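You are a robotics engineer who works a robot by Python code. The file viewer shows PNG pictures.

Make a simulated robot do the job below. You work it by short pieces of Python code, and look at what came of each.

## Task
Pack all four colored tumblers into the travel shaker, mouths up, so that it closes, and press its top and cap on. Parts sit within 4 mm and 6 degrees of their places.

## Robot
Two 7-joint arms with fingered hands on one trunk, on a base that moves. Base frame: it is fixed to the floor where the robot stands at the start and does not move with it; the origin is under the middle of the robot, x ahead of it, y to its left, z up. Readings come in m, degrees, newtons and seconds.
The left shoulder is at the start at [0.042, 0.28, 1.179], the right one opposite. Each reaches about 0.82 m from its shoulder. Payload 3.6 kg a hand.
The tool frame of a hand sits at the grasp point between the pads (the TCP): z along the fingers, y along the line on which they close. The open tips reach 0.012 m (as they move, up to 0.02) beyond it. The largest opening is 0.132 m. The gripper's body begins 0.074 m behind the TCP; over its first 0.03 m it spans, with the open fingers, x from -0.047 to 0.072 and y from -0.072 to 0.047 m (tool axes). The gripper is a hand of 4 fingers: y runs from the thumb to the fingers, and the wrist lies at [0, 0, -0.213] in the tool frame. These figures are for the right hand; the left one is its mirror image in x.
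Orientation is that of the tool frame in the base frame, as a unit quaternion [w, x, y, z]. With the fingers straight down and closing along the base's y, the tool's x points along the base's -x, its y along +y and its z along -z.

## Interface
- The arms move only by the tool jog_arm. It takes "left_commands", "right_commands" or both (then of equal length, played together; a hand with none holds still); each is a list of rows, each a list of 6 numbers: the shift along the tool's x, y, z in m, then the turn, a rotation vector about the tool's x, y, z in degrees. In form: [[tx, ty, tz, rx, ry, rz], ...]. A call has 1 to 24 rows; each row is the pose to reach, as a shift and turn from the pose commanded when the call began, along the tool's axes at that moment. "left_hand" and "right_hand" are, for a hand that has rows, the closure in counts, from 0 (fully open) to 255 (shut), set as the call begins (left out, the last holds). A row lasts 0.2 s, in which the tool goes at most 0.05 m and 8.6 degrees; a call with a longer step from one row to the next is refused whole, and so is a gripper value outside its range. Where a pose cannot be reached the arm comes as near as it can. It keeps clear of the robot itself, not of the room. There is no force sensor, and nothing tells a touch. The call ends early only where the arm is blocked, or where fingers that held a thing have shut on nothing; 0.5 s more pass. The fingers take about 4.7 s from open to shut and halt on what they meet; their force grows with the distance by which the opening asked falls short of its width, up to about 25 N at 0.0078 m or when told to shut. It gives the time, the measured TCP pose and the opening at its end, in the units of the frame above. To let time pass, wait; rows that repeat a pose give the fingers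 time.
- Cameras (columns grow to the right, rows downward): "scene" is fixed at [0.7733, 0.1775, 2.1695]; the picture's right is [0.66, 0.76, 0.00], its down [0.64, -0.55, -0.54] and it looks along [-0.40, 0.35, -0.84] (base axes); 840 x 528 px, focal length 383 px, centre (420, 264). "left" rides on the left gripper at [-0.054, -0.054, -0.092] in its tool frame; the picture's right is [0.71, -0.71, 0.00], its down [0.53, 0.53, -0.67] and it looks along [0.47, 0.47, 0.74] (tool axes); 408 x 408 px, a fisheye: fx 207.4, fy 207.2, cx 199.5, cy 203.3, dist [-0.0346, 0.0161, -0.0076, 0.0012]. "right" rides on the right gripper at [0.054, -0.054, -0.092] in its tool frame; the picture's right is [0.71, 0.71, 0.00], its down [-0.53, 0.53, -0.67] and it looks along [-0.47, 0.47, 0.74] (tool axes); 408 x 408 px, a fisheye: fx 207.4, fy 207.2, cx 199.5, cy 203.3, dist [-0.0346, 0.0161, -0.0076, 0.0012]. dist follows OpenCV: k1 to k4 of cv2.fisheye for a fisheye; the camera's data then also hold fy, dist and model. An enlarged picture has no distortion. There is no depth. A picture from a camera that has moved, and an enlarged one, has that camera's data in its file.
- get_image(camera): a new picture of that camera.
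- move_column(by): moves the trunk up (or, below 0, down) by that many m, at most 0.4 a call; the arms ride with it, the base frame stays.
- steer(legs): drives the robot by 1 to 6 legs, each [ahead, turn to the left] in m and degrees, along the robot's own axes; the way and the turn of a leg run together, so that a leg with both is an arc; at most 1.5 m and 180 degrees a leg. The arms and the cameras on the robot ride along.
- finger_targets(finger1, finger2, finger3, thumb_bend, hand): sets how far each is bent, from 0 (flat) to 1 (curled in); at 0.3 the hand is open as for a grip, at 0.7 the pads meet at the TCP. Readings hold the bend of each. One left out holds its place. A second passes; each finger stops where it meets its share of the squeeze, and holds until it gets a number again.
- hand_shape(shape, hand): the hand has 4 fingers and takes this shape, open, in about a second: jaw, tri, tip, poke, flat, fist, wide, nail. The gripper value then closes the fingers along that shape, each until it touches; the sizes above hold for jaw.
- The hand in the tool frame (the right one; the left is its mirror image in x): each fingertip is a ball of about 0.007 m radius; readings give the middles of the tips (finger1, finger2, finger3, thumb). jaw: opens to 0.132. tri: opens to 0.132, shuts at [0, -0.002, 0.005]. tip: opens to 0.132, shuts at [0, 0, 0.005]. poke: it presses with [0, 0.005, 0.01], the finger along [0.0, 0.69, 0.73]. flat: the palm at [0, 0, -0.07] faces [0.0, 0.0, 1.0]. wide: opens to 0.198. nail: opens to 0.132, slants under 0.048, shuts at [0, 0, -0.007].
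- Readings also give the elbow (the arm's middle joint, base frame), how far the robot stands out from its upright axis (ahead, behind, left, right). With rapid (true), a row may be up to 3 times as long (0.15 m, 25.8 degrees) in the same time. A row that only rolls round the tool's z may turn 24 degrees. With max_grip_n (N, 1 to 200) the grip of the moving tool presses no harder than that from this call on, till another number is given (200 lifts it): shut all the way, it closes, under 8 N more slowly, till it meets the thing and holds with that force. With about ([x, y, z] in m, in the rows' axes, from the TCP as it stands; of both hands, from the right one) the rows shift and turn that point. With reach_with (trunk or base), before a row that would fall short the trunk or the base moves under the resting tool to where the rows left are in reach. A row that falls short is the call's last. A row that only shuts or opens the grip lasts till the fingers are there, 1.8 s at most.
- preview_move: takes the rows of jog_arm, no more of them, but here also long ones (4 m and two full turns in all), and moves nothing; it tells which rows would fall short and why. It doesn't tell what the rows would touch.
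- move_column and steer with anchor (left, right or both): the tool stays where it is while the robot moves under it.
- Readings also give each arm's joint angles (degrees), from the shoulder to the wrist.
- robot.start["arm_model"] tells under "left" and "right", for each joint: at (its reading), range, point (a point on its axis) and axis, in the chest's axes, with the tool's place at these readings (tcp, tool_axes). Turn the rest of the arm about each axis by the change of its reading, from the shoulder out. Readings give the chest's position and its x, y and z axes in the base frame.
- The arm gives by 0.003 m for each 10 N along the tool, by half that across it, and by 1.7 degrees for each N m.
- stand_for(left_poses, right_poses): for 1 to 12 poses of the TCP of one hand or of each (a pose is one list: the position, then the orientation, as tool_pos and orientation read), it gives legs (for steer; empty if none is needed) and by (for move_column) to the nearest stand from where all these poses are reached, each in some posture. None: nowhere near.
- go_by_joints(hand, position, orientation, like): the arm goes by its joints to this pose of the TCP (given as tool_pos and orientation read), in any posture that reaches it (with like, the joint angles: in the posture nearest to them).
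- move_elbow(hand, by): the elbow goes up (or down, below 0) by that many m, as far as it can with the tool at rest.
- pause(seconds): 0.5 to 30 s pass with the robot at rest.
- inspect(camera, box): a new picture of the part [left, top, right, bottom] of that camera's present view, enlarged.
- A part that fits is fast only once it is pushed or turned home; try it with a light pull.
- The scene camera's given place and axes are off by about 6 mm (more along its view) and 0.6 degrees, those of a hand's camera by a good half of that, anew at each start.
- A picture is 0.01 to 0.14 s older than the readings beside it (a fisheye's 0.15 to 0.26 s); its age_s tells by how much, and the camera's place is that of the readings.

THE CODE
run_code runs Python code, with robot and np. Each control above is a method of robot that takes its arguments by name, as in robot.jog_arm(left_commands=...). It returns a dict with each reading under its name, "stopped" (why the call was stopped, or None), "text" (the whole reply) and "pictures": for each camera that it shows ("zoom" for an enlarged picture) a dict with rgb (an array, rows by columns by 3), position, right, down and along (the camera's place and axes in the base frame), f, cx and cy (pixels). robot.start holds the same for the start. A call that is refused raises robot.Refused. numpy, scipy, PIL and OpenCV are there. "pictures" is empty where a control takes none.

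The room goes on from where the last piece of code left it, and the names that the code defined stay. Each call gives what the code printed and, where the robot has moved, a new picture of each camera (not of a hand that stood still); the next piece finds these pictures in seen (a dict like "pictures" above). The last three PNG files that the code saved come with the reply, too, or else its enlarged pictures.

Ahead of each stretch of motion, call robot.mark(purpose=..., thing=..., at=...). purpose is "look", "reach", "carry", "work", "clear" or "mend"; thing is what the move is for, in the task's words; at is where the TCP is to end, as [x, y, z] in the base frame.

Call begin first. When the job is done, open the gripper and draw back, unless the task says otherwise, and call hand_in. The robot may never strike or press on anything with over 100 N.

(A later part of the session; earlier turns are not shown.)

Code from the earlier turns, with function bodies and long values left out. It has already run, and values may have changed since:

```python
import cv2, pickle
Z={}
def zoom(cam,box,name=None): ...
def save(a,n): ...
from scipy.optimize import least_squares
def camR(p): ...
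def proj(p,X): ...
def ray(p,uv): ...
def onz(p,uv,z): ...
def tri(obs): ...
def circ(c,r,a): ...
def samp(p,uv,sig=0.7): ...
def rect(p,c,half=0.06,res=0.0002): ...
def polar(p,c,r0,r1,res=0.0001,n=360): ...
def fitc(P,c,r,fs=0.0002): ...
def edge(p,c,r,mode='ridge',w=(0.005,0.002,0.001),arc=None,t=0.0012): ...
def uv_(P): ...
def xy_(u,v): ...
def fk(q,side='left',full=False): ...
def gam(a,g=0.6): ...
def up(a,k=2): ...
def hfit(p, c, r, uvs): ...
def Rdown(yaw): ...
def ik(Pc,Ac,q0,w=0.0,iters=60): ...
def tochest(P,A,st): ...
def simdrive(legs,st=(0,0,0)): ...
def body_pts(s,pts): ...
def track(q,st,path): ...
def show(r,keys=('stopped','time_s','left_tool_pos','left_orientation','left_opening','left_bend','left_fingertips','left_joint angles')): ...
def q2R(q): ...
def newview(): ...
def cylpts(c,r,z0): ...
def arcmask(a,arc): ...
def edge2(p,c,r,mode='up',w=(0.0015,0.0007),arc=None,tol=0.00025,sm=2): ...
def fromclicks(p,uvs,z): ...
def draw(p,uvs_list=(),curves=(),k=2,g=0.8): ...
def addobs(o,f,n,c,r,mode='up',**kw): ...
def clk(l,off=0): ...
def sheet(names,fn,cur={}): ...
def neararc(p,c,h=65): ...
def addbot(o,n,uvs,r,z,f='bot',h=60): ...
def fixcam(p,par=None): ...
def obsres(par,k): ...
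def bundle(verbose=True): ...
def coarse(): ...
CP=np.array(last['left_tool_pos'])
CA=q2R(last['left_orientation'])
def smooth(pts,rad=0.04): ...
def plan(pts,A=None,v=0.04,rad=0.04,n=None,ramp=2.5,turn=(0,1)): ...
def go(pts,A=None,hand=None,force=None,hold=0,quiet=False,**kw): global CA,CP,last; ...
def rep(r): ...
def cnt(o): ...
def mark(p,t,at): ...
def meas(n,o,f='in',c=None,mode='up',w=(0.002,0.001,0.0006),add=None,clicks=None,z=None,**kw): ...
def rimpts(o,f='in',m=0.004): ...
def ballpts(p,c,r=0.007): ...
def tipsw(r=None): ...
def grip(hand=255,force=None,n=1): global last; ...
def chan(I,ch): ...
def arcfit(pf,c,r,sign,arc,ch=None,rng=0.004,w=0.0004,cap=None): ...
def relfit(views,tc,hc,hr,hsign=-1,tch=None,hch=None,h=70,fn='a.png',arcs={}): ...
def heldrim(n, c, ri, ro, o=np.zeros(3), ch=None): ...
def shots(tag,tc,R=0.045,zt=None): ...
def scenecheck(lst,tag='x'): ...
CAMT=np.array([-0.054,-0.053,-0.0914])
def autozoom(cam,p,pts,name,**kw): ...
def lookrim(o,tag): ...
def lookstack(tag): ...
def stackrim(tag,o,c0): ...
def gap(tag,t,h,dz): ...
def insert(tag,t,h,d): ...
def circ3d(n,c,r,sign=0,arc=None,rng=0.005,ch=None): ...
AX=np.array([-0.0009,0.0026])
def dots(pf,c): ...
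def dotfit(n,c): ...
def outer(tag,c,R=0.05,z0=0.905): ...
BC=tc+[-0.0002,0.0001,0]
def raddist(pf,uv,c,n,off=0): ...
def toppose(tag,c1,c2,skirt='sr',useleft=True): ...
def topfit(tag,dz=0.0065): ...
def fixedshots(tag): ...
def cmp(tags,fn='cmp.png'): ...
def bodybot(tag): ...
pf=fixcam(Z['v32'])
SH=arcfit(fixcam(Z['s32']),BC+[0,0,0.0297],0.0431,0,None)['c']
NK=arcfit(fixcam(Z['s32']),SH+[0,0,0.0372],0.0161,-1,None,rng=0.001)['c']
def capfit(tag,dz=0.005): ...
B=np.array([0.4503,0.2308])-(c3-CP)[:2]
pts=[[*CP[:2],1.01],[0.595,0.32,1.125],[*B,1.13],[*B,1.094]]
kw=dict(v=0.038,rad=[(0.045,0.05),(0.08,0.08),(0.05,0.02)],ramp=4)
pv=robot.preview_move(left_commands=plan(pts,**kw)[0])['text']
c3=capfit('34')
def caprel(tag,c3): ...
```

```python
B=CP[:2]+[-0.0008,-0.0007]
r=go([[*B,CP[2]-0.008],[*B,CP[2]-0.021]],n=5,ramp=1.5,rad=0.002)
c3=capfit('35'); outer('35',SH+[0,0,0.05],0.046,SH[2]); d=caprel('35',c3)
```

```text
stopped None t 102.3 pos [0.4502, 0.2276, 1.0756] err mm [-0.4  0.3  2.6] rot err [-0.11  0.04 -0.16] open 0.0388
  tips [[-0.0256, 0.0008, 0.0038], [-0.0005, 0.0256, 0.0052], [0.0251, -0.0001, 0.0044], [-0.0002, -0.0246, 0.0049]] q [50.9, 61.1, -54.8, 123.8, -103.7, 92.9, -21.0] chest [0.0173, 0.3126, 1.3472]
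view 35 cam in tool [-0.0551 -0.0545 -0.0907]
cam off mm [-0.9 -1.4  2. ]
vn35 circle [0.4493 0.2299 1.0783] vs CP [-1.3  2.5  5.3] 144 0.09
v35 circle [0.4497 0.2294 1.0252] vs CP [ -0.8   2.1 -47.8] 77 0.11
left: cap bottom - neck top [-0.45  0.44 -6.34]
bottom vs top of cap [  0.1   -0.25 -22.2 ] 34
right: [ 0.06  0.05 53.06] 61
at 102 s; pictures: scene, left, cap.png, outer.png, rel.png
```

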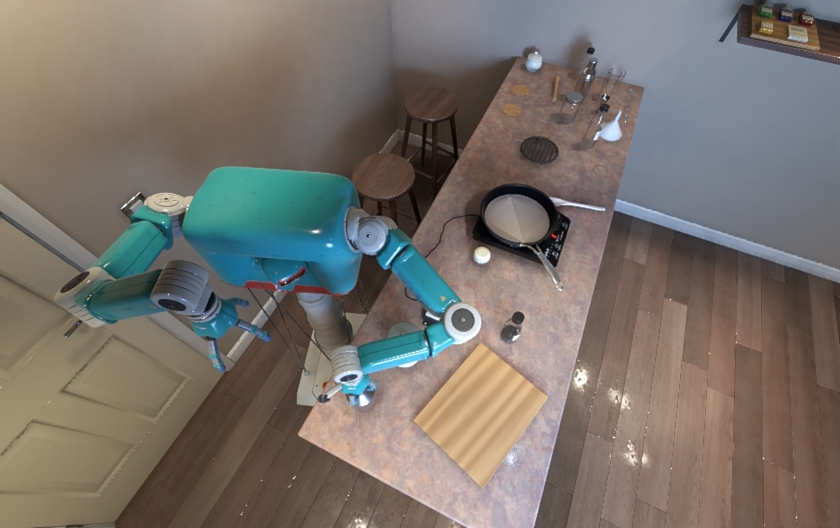

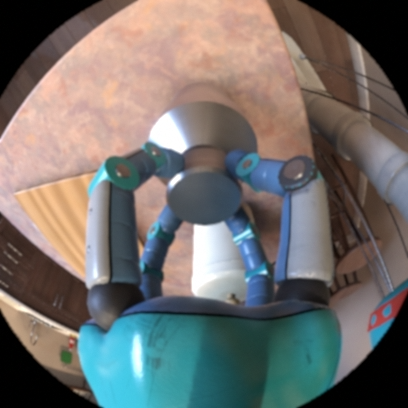

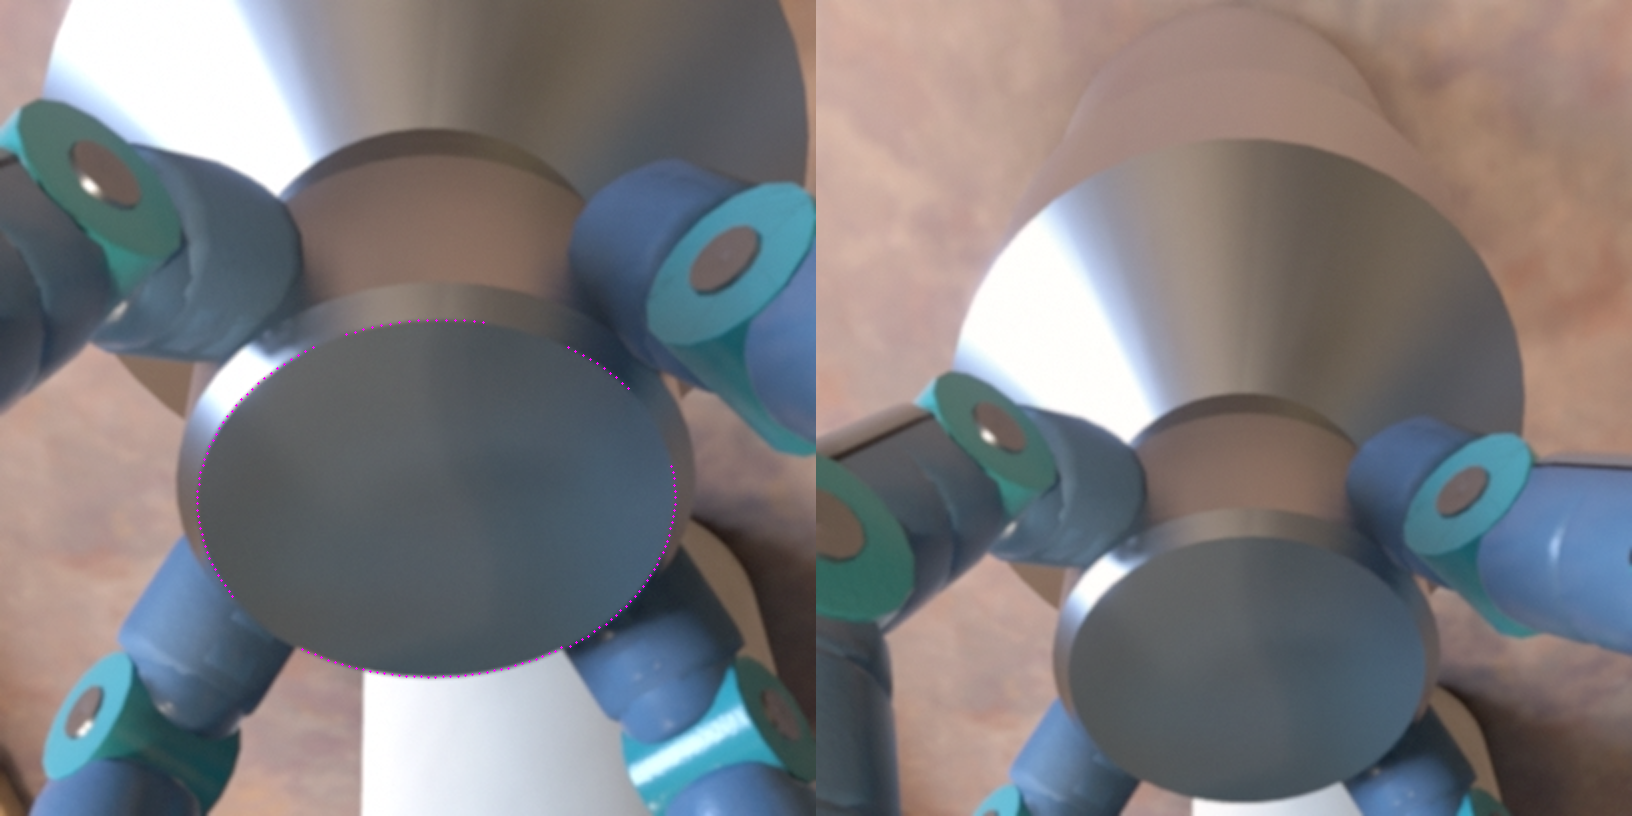

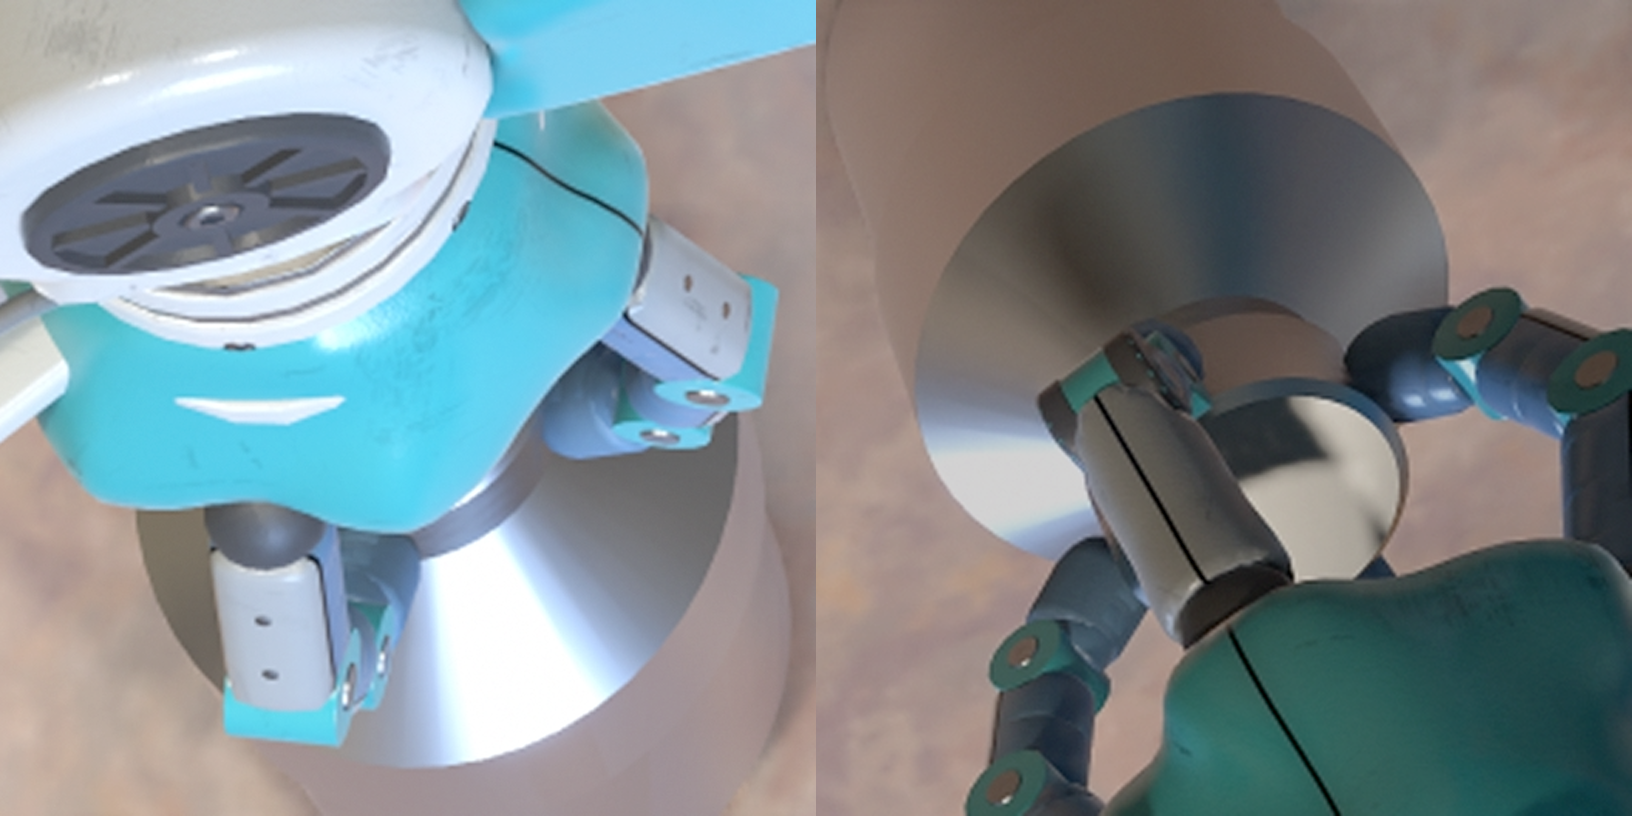

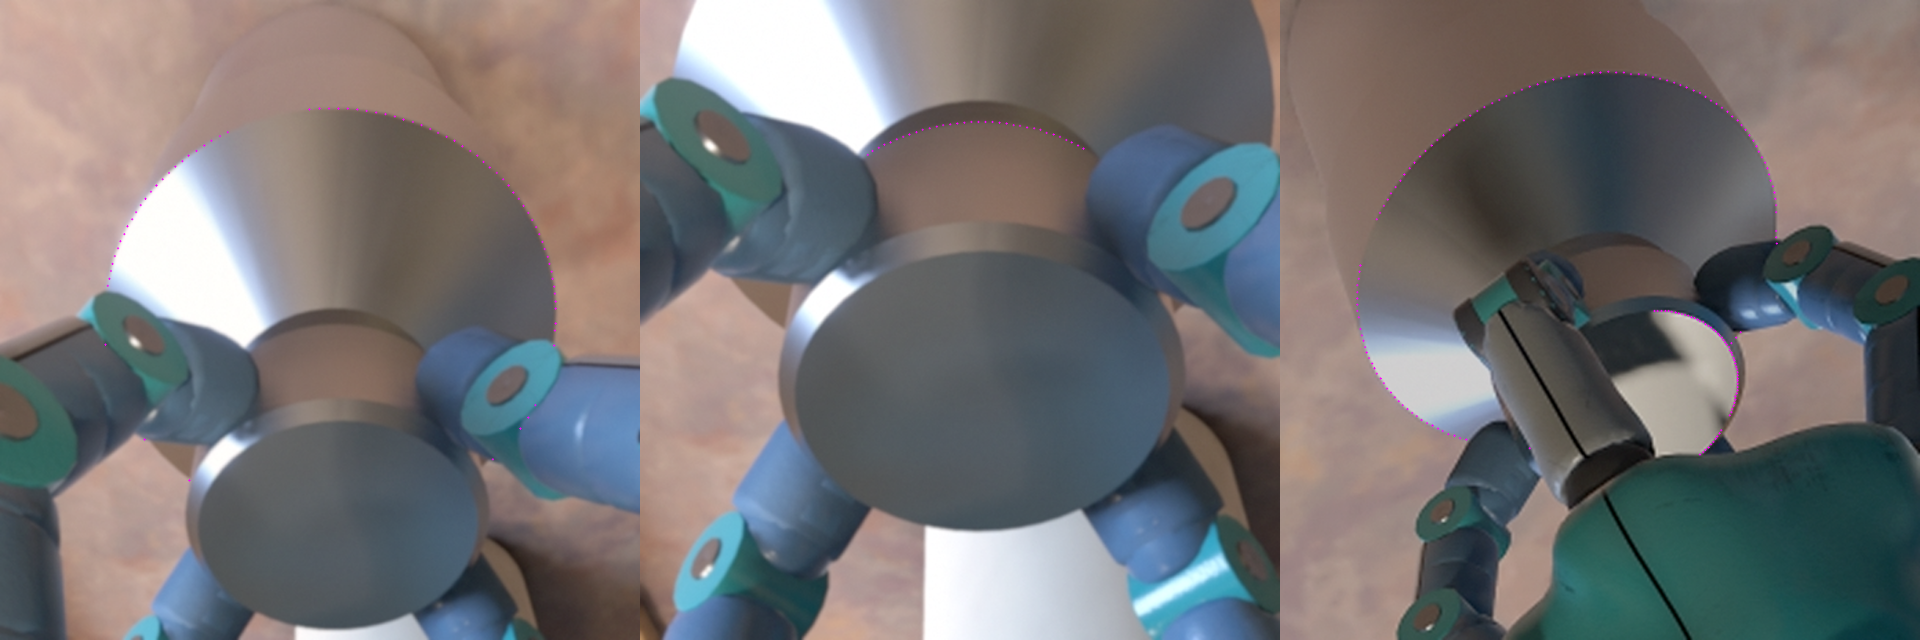

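```python
Z1=CP[2]
mark('work','cap',CP+[0,0,-0.012])
r=go([CP+[0,-0.0002,-0.014]],n=6,ramp=1)
c3=capfit('36'); outer('36',SH+[0,0,0.05],0.046,SH[2]); d=caprel('36',c3)
```

```text
stopped None t 103.9 pos [0.4504, 0.2302, 1.0655] err mm [-0.2  3.1  6.5] rot err [-0.11  0.04 -0.16] open 0.0391
  tips [[-0.0256, 0.0008, 0.0038], [-0.0005, 0.0256, 0.0052], [0.0251, -0.0001, 0.0044], [0.0005, -0.0251, 0.0044]] q [50.0, 60.6, -55.6, 123.2, -105.3, 92.1, -21.4] chest [0.0157, 0.3142, 1.3475]
view 36 cam in tool [-0.056  -0.0546 -0.0908]
cam off mm [-0.1  0.7  6. ]
vn36 circle [0.4496 0.2294 1.07  ] vs CP [-0.9  2.3 11. ] 148 0.07
v36 circle [0.4499 0.2295 1.0268] vs CP [ -0.6   2.4 -32.2] 89 0.06
left: cap bottom - neck top [ -0.31  -0.18 -16.16]
bottom vs top of cap [  0.02  -0.1  -22.2 ] 24
right: [-0.13 -0.66 43.24] 57
at 104 s; pictures: scene, left, cap.png, outer.png, rel.png
```

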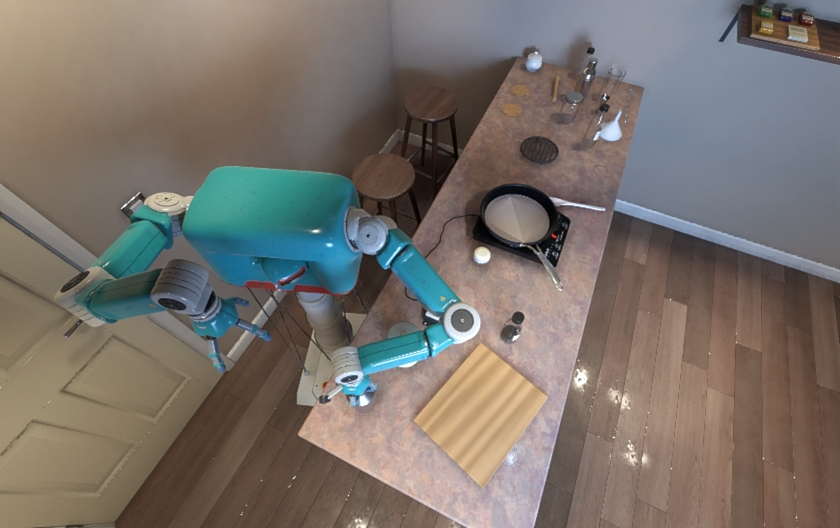

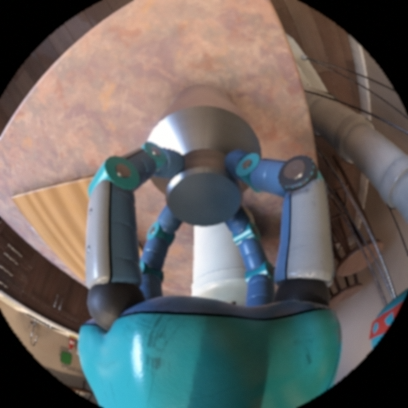

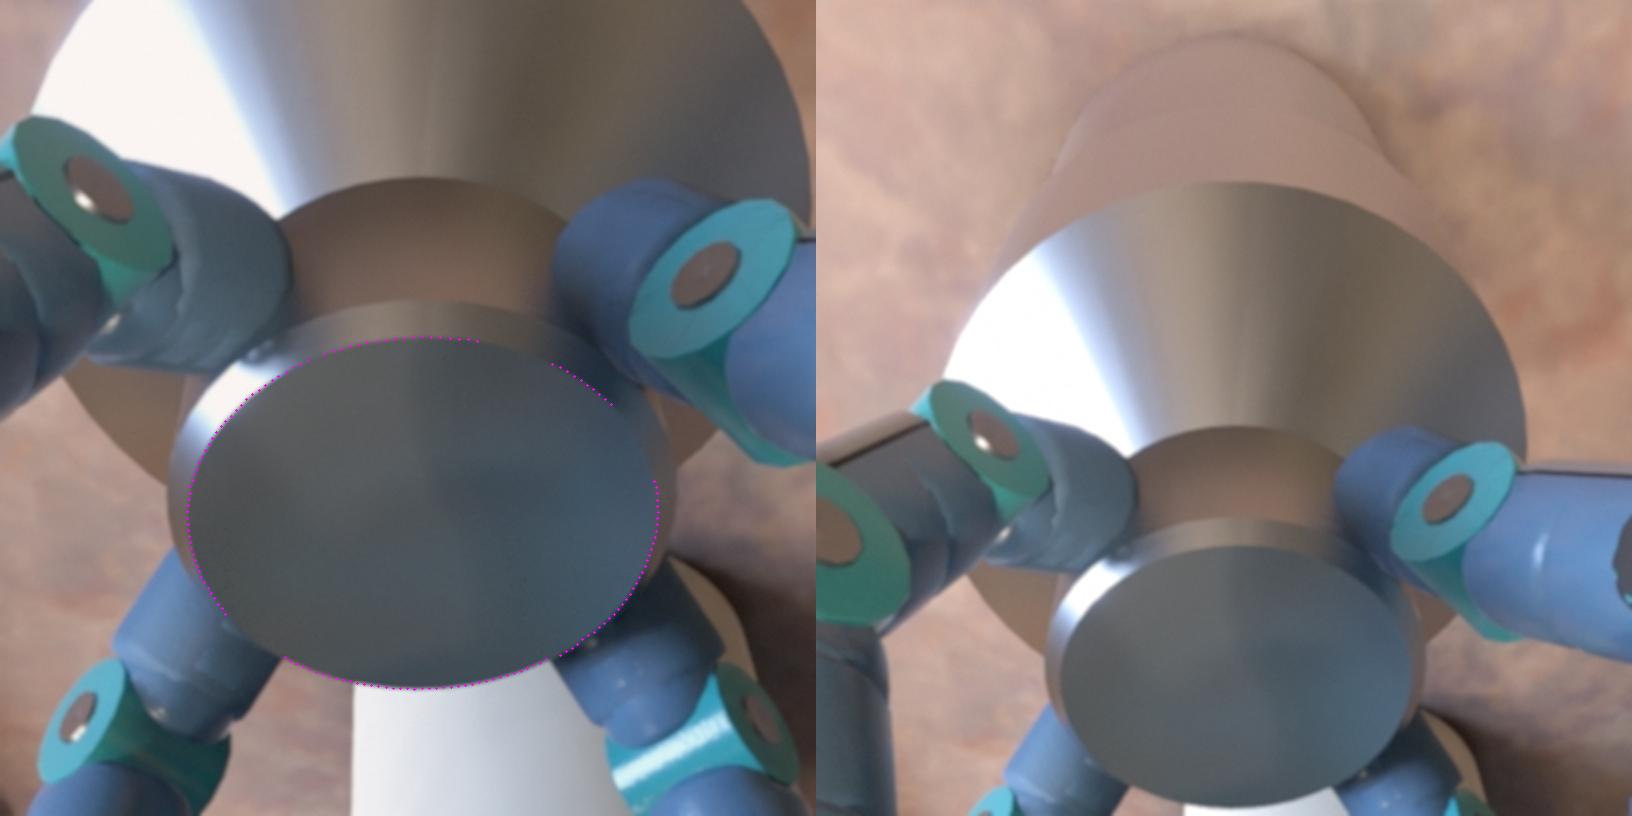

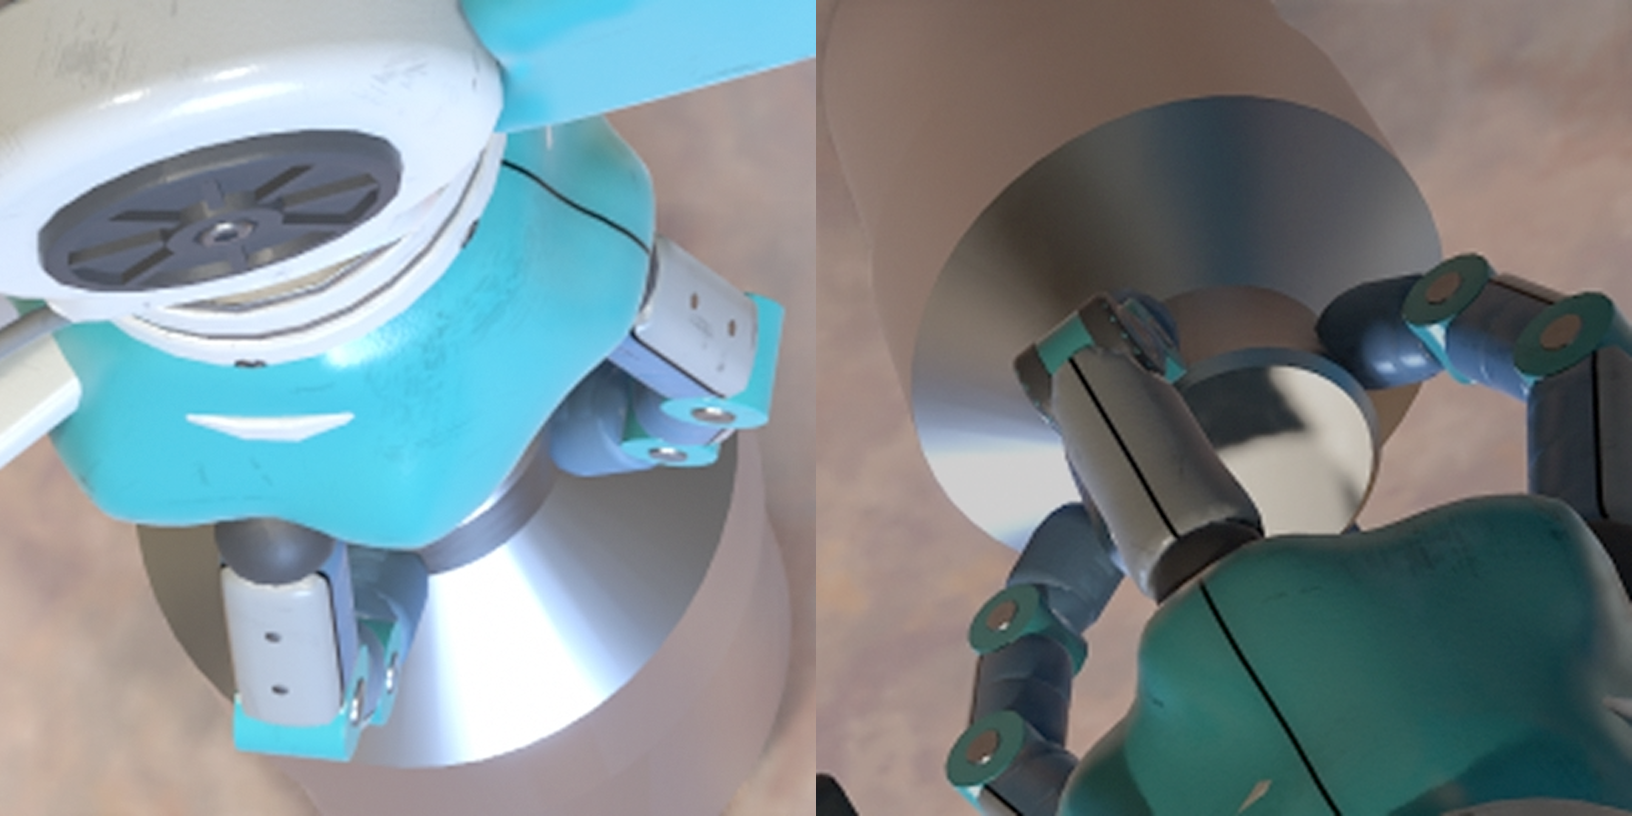

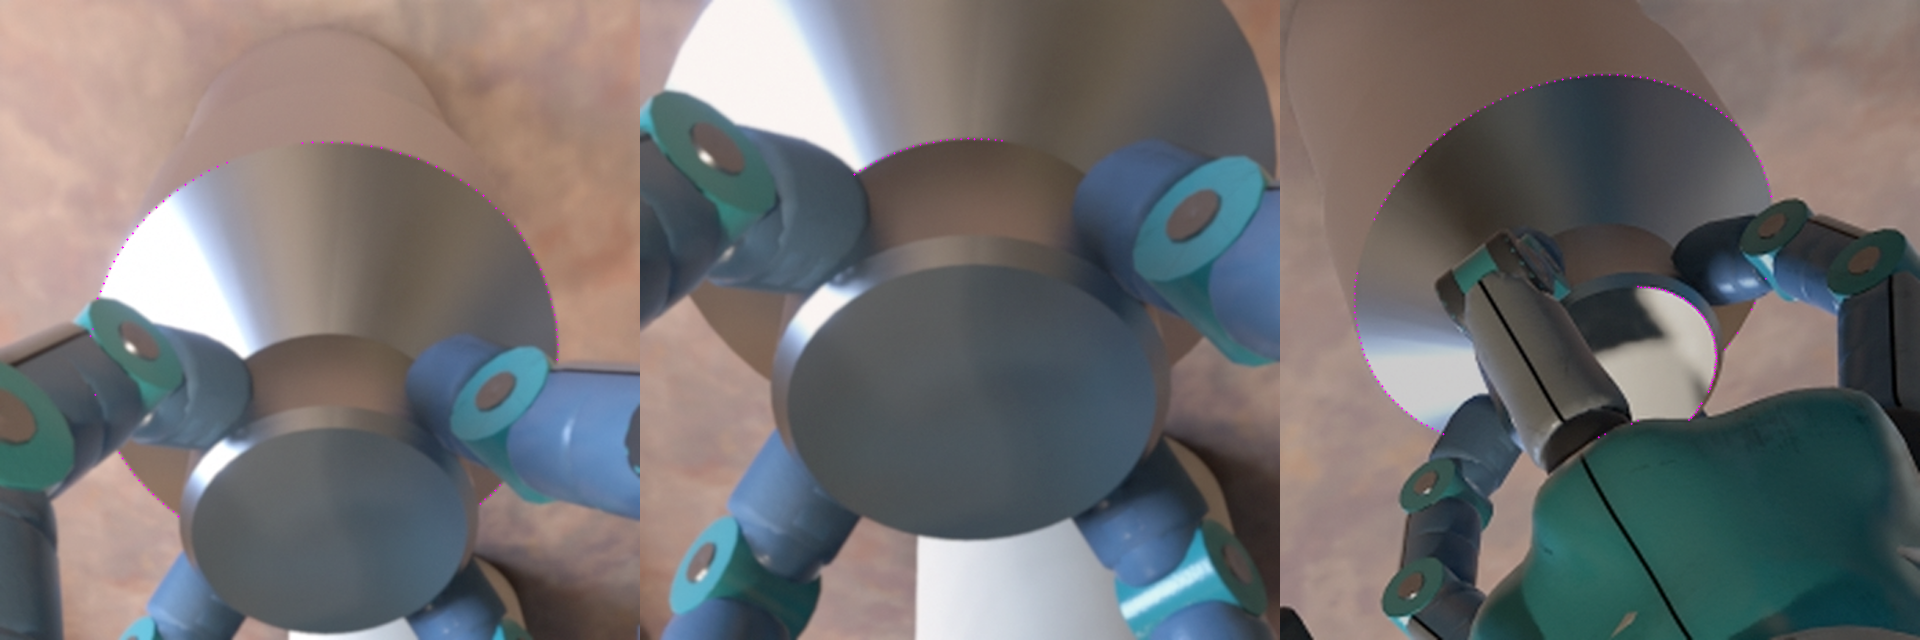

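```python
ZN=Z1-0.0097
r=go([CP+[0,0,-0.006]],n=3,ramp=1)
c3=capfit('37'); outer('37',SH+[0,0,0.05],0.046,SH[2]); d=caprel('37',c3); fixedshots('37')
mark('work','cap',[*CP[:2],ZN+0.005])
r=go([[*CP[:2],ZN+0.005]],n=5,ramp=2)
c3=capfit('38'); outer('38',SH+[0,0,0.05],0.046,SH[2]); d=caprel('38',c3); fixedshots('38'); cmp(['37','38'])
```

```text
stopped None t 104.7 pos [0.45, 0.2285, 1.0651] err mm [-0.6  1.4 12.1] rot err [-0.3  -0.12 -0.16] open 0.0395
  tips [[-0.0256, 0.0008, 0.0038], [-0.0005, 0.0256, 0.0052], [0.0251, -0.0001, 0.0044], [0.0005, -0.0251, 0.0044]] q [49.9, 60.6, -55.6, 123.2, -105.7, 91.9, -21.4] chest [0.0147, 0.3148, 1.3472]
view 37 cam in tool [-0.0543 -0.0533 -0.0915]
cam off mm [-1.   1.4 12.6]
vn37 circle [0.4496 0.2292 1.0713] vs CP [-1.   2.  18.3] 142 0.06
v37 circle [0.4498 0.229  1.0289] vs CP [ -0.8   1.9 -24.1] 85 0.05
left: cap bottom - neck top [ -0.17   0.15 -16.99]
bottom vs top of cap [ -0.02  -0.02 -22.2 ] 25
right: [-0.25 -0.09 42.41] 51
stopped None t 106.8 pos [0.449, 0.2282, 1.0697] err mm [-1.6  1.1  1.4] rot err [-0.21  0.09 -0.05] open 0.0396
  tips [[-0.0256, 0.0008, 0.0038], [-0.0005, 0.0256, 0.0052], [0.0251, -0.0001, 0.0044], [0.0005, -0.0251, 0.0044]] q [50.5, 60.8, -55.3, 123.7, -104.7, 92.5, -20.9] chest [0.017, 0.3145, 1.3467]
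view 38 cam in tool [-0.0551 -0.052  -0.0908]
cam off mm [-0.1  1.3  1.1]
vn38 circle [0.4494 0.2294 1.074 ] vs CP [-1.2  2.3  5.7] 146 0.07
v38 circle [0.4499 0.2295 1.0265] vs CP [ -0.7   2.4 -41.8] 89 0.07
left: cap bottom - neck top [ -0.56  -0.06 -11.96]
bottom vs top of cap [ -0.02  -0.11 -22.2 ] 23
right: [-0.47 -0.46 47.44] 56
at 107 s; pictures: scene, left, outer.png, rel.png, cmp.png
```

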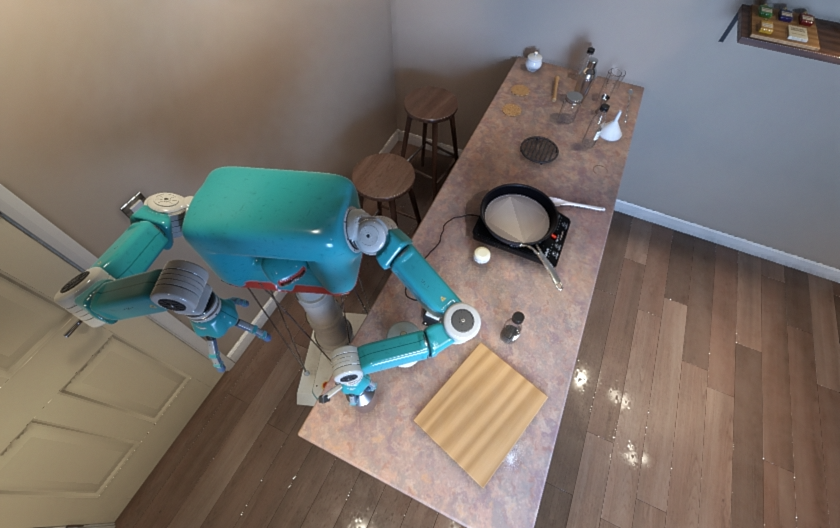

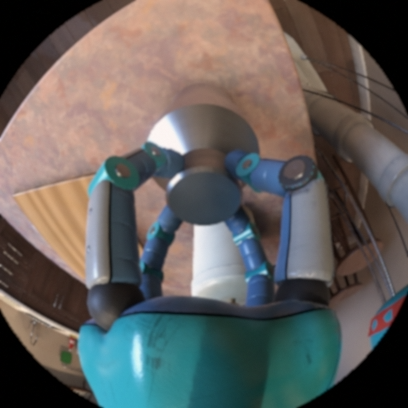

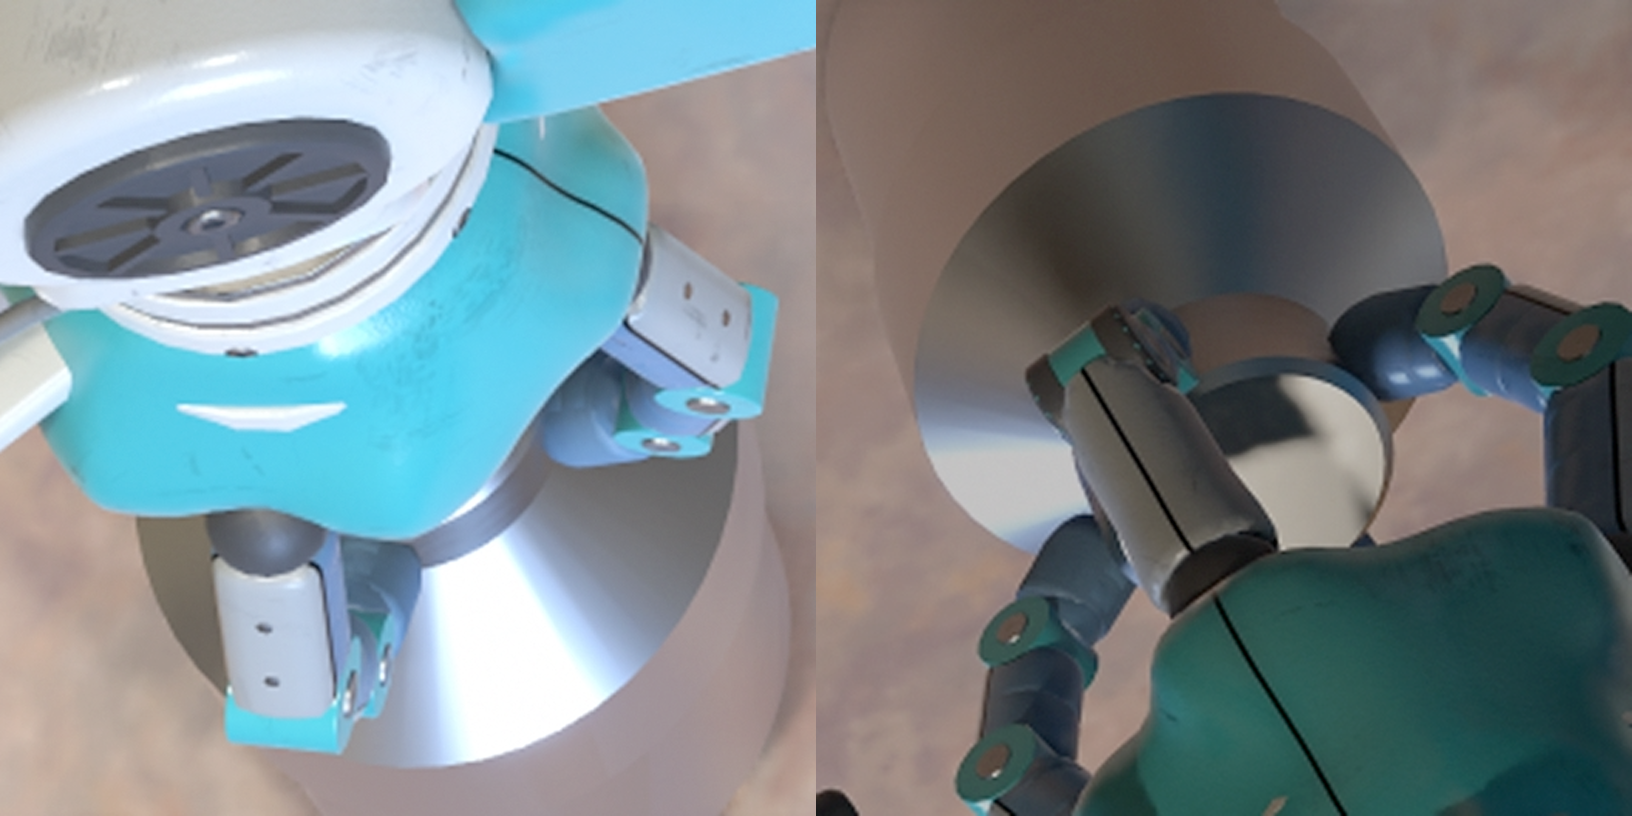

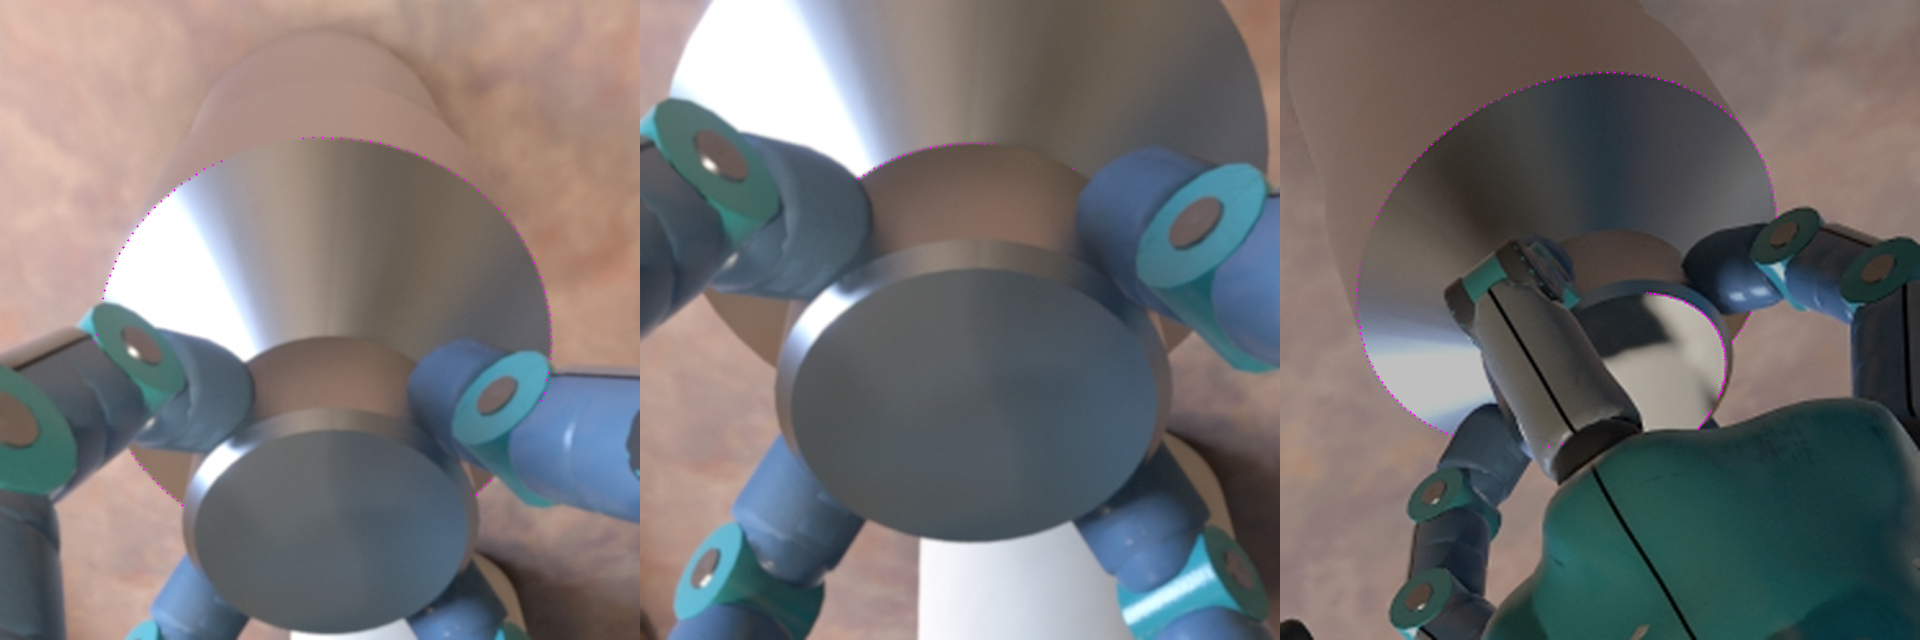

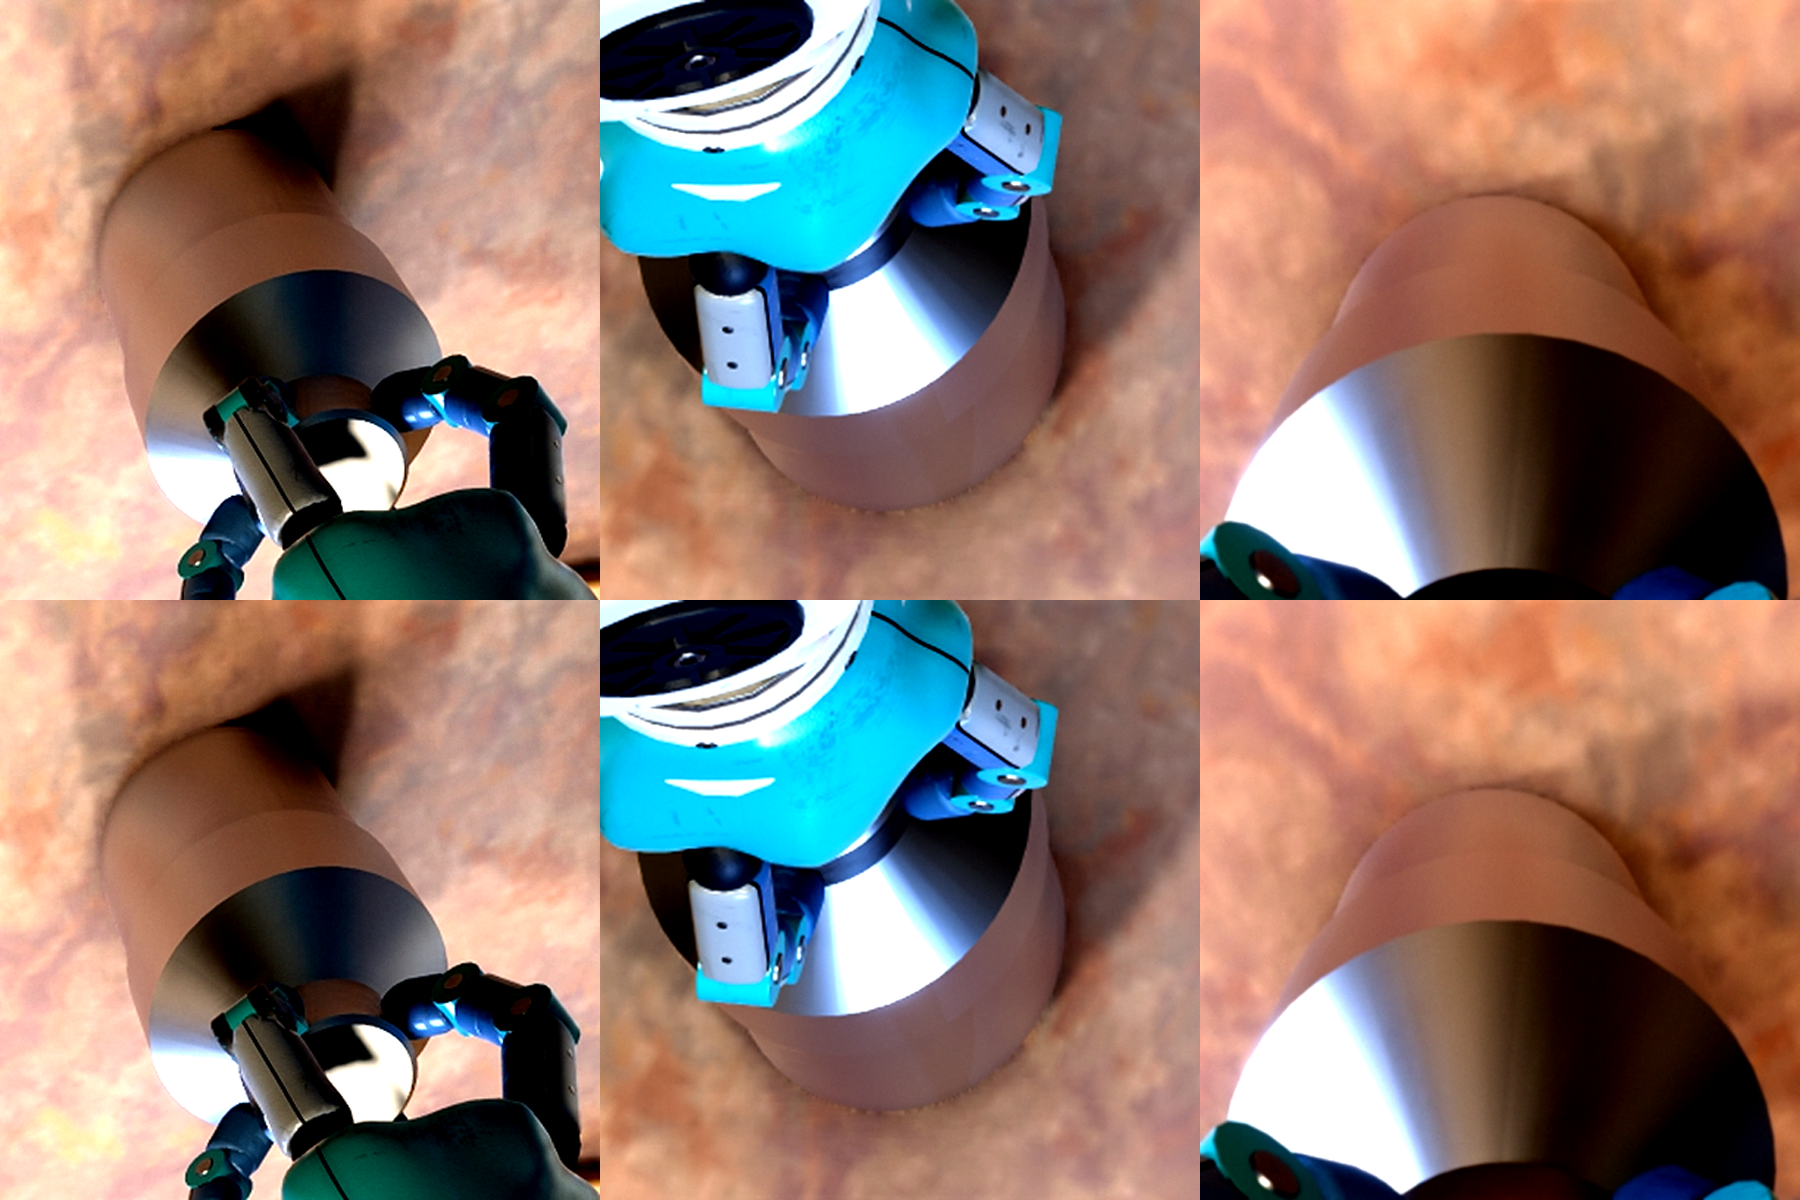

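```python
def capfine(tag,h):
    D=[]
    # each view: the shoulder fixes the camera, the cap's edges give its offset
    pf=fixcam(Z['v'+tag]); pn=fixcam(Z['vn'+tag]); c=pf['position']-CA@CAMT+[-0.0012,0.0023,0.0057]
    e2=arcfit(pn,c,0.0201,0,None,rng=0.001); e1=arcfit(pf,c-[0,0,h],0.0431,0,neararc(pf,c,75),rng=0.003); D.append((pn,e1['c'],e2['uv'],0,0.0201))
    pf=fixcam(Z['r'+tag]); e1=arcfit(pf,SH,0.0431,0,neararc(pf,SH,100),rng=0.003); e2=arcfit(pf,e1['c']+[0,0,h],0.0201,-1,[20,165],rng=0.0012); D.append((pf,e1['c'],e2['uv'],0,0.0201))
    if h<0.05:
        pf=fixcam(Z['s'+tag]); e1=arcfit(pf,SH,0.0431,0,[-45,55],rng=0.002); e2=arcfit(pf,e1['c']+[0,0,h-0.0222],0.022,1,[-25,15],rng=0.0008); D.append((pf,e1['c'],e2['uv'],-0.0222,0.022))
    f=lambda q:np.concatenate([np.hypot(*(onz(pf,uv,o[2]+q[2]+dz)[:,:2]-o[:2]-q[:2]).T)-r for pf,o,uv,dz,r in D])*1000
    s=least_squares(f,[0,0,h],loss='soft_l1',f_scale=0.15,x_scale=0.001); print(tag,'cap top - shoulder',np.round(s.x*1000,2),'mad',round(np.median(np.abs(s.fun)),3)); return s.x
for t,h,cz in (('34',.0727,1.094),('35',.0525,1.073),('36',.0428,1.059),('37',.0425,1.053),('38',.0474,1.0683)):
    x=capfine(t,h); print('    minus commanded',round((x[2]-cz+1.02)*1000,2))
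```

```text
34 cap top - shoulder [ 0.91  0.35 72.64] mad 0.108
    minus commanded -1.36
35 cap top - shoulder [-0.    0.08 53.01] mad 0.077
    minus commanded 0.01
36 cap top - shoulder [-0.18 -0.54 43.04] mad 0.1
    minus commanded 4.04
37 cap top - shoulder [-0.16  0.01 42.75] mad 0.068
    minus commanded 9.75
38 cap top - shoulder [-0.38 -0.37 47.4 ] mad 0.085
    minus commanded -0.9
at 107 s; pictures: none, as the robot has not moved
```

```python
mark('mend','cap',[*CP[:2],1.086])
r=go([[CP[0]+0.0001,CP[1]+0.0002,1.086]],n=3,ramp=1)
c3=capfit('39'); outer('39',SH+[0,0,0.05],0.046,SH[2]); x=capfine('39',0.065); print('free offset',round((x[2]-CP[2]+1.02)*1000,2))
assert np.hypot(*x[:2])<0.0012
mark('work','cap',[*CP[:2],1.063])
r=go([[*CP[:2],1.051]],n=9,ramp=2.5)
c3=capfit('40'); outer('40',SH+[0,0,0.05],0.046,SH[2]); d=caprel('40',c3); x=capfine('40',0.0428); fixedshots('40')
```

```text
stopped None t 107.9 pos [0.4496, 0.2281, 1.087] err mm [-1.1  0.8  1. ] rot err [-0.15 -0.06 -0.05] open 0.0396
  tips [[-0.0256, 0.0008, 0.0038], [-0.0005, 0.0256, 0.0052], [0.0251, -0.0001, 0.0044], [0.0005, -0.0251, 0.0044]] q [52.1, 61.6, -53.9, 124.5, -102.2, 94.0, -20.4] chest [0.017, 0.3144, 1.3467]
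view 39 cam in tool [-0.0545 -0.0524 -0.0922]
cam off mm [-0.5  1.1  2. ]
vn39 circle [0.4498 0.2296 1.0915] vs CP [-0.9  2.2  5.5] 143 0.08
39 cap top - shoulder [-0.65 -0.97 64.28] mad 0.116
free offset -1.72
stopped None t 109.9 pos [0.452, 0.2288, 1.0641] err mm [ 1.3  1.5 13.1] rot err [-0.54 -0.39 -0.05] open 0.0396
  tips [[-0.0256, 0.0008, 0.0038], [-0.0005, 0.0256, 0.0052], [0.0251, -0.0001, 0.0044], [-0.0001, -0.0238, 0.003]] q [49.8, 60.5, -55.7, 123.3, -106.1, 91.8, -21.3] chest [0.0161, 0.3169, 1.3474]
view 40 cam in tool [-0.0545 -0.055  -0.0909]
cam off mm [-0.5  0.5 13.3]
vn40 circle [0.4504 0.2291 1.07  ] vs CP [-0.3  1.7 19. ] 145 0.07
v40 circle [0.4507 0.2288 1.0275] vs CP [ -0.    1.5 -23.5] 87 0.05
left: cap bottom - neck top [ -0.26   0.22 -16.91]
bottom vs top of cap [  0.03  -0.05 -22.2 ] 24
right: [-0.29 -0.22 42.49] 51
40 cap top - shoulder [-0.22 -0.1  43.19] mad 0.141
at 110 s; pictures: scene, left, cap.png, outer.png, rel.png
```

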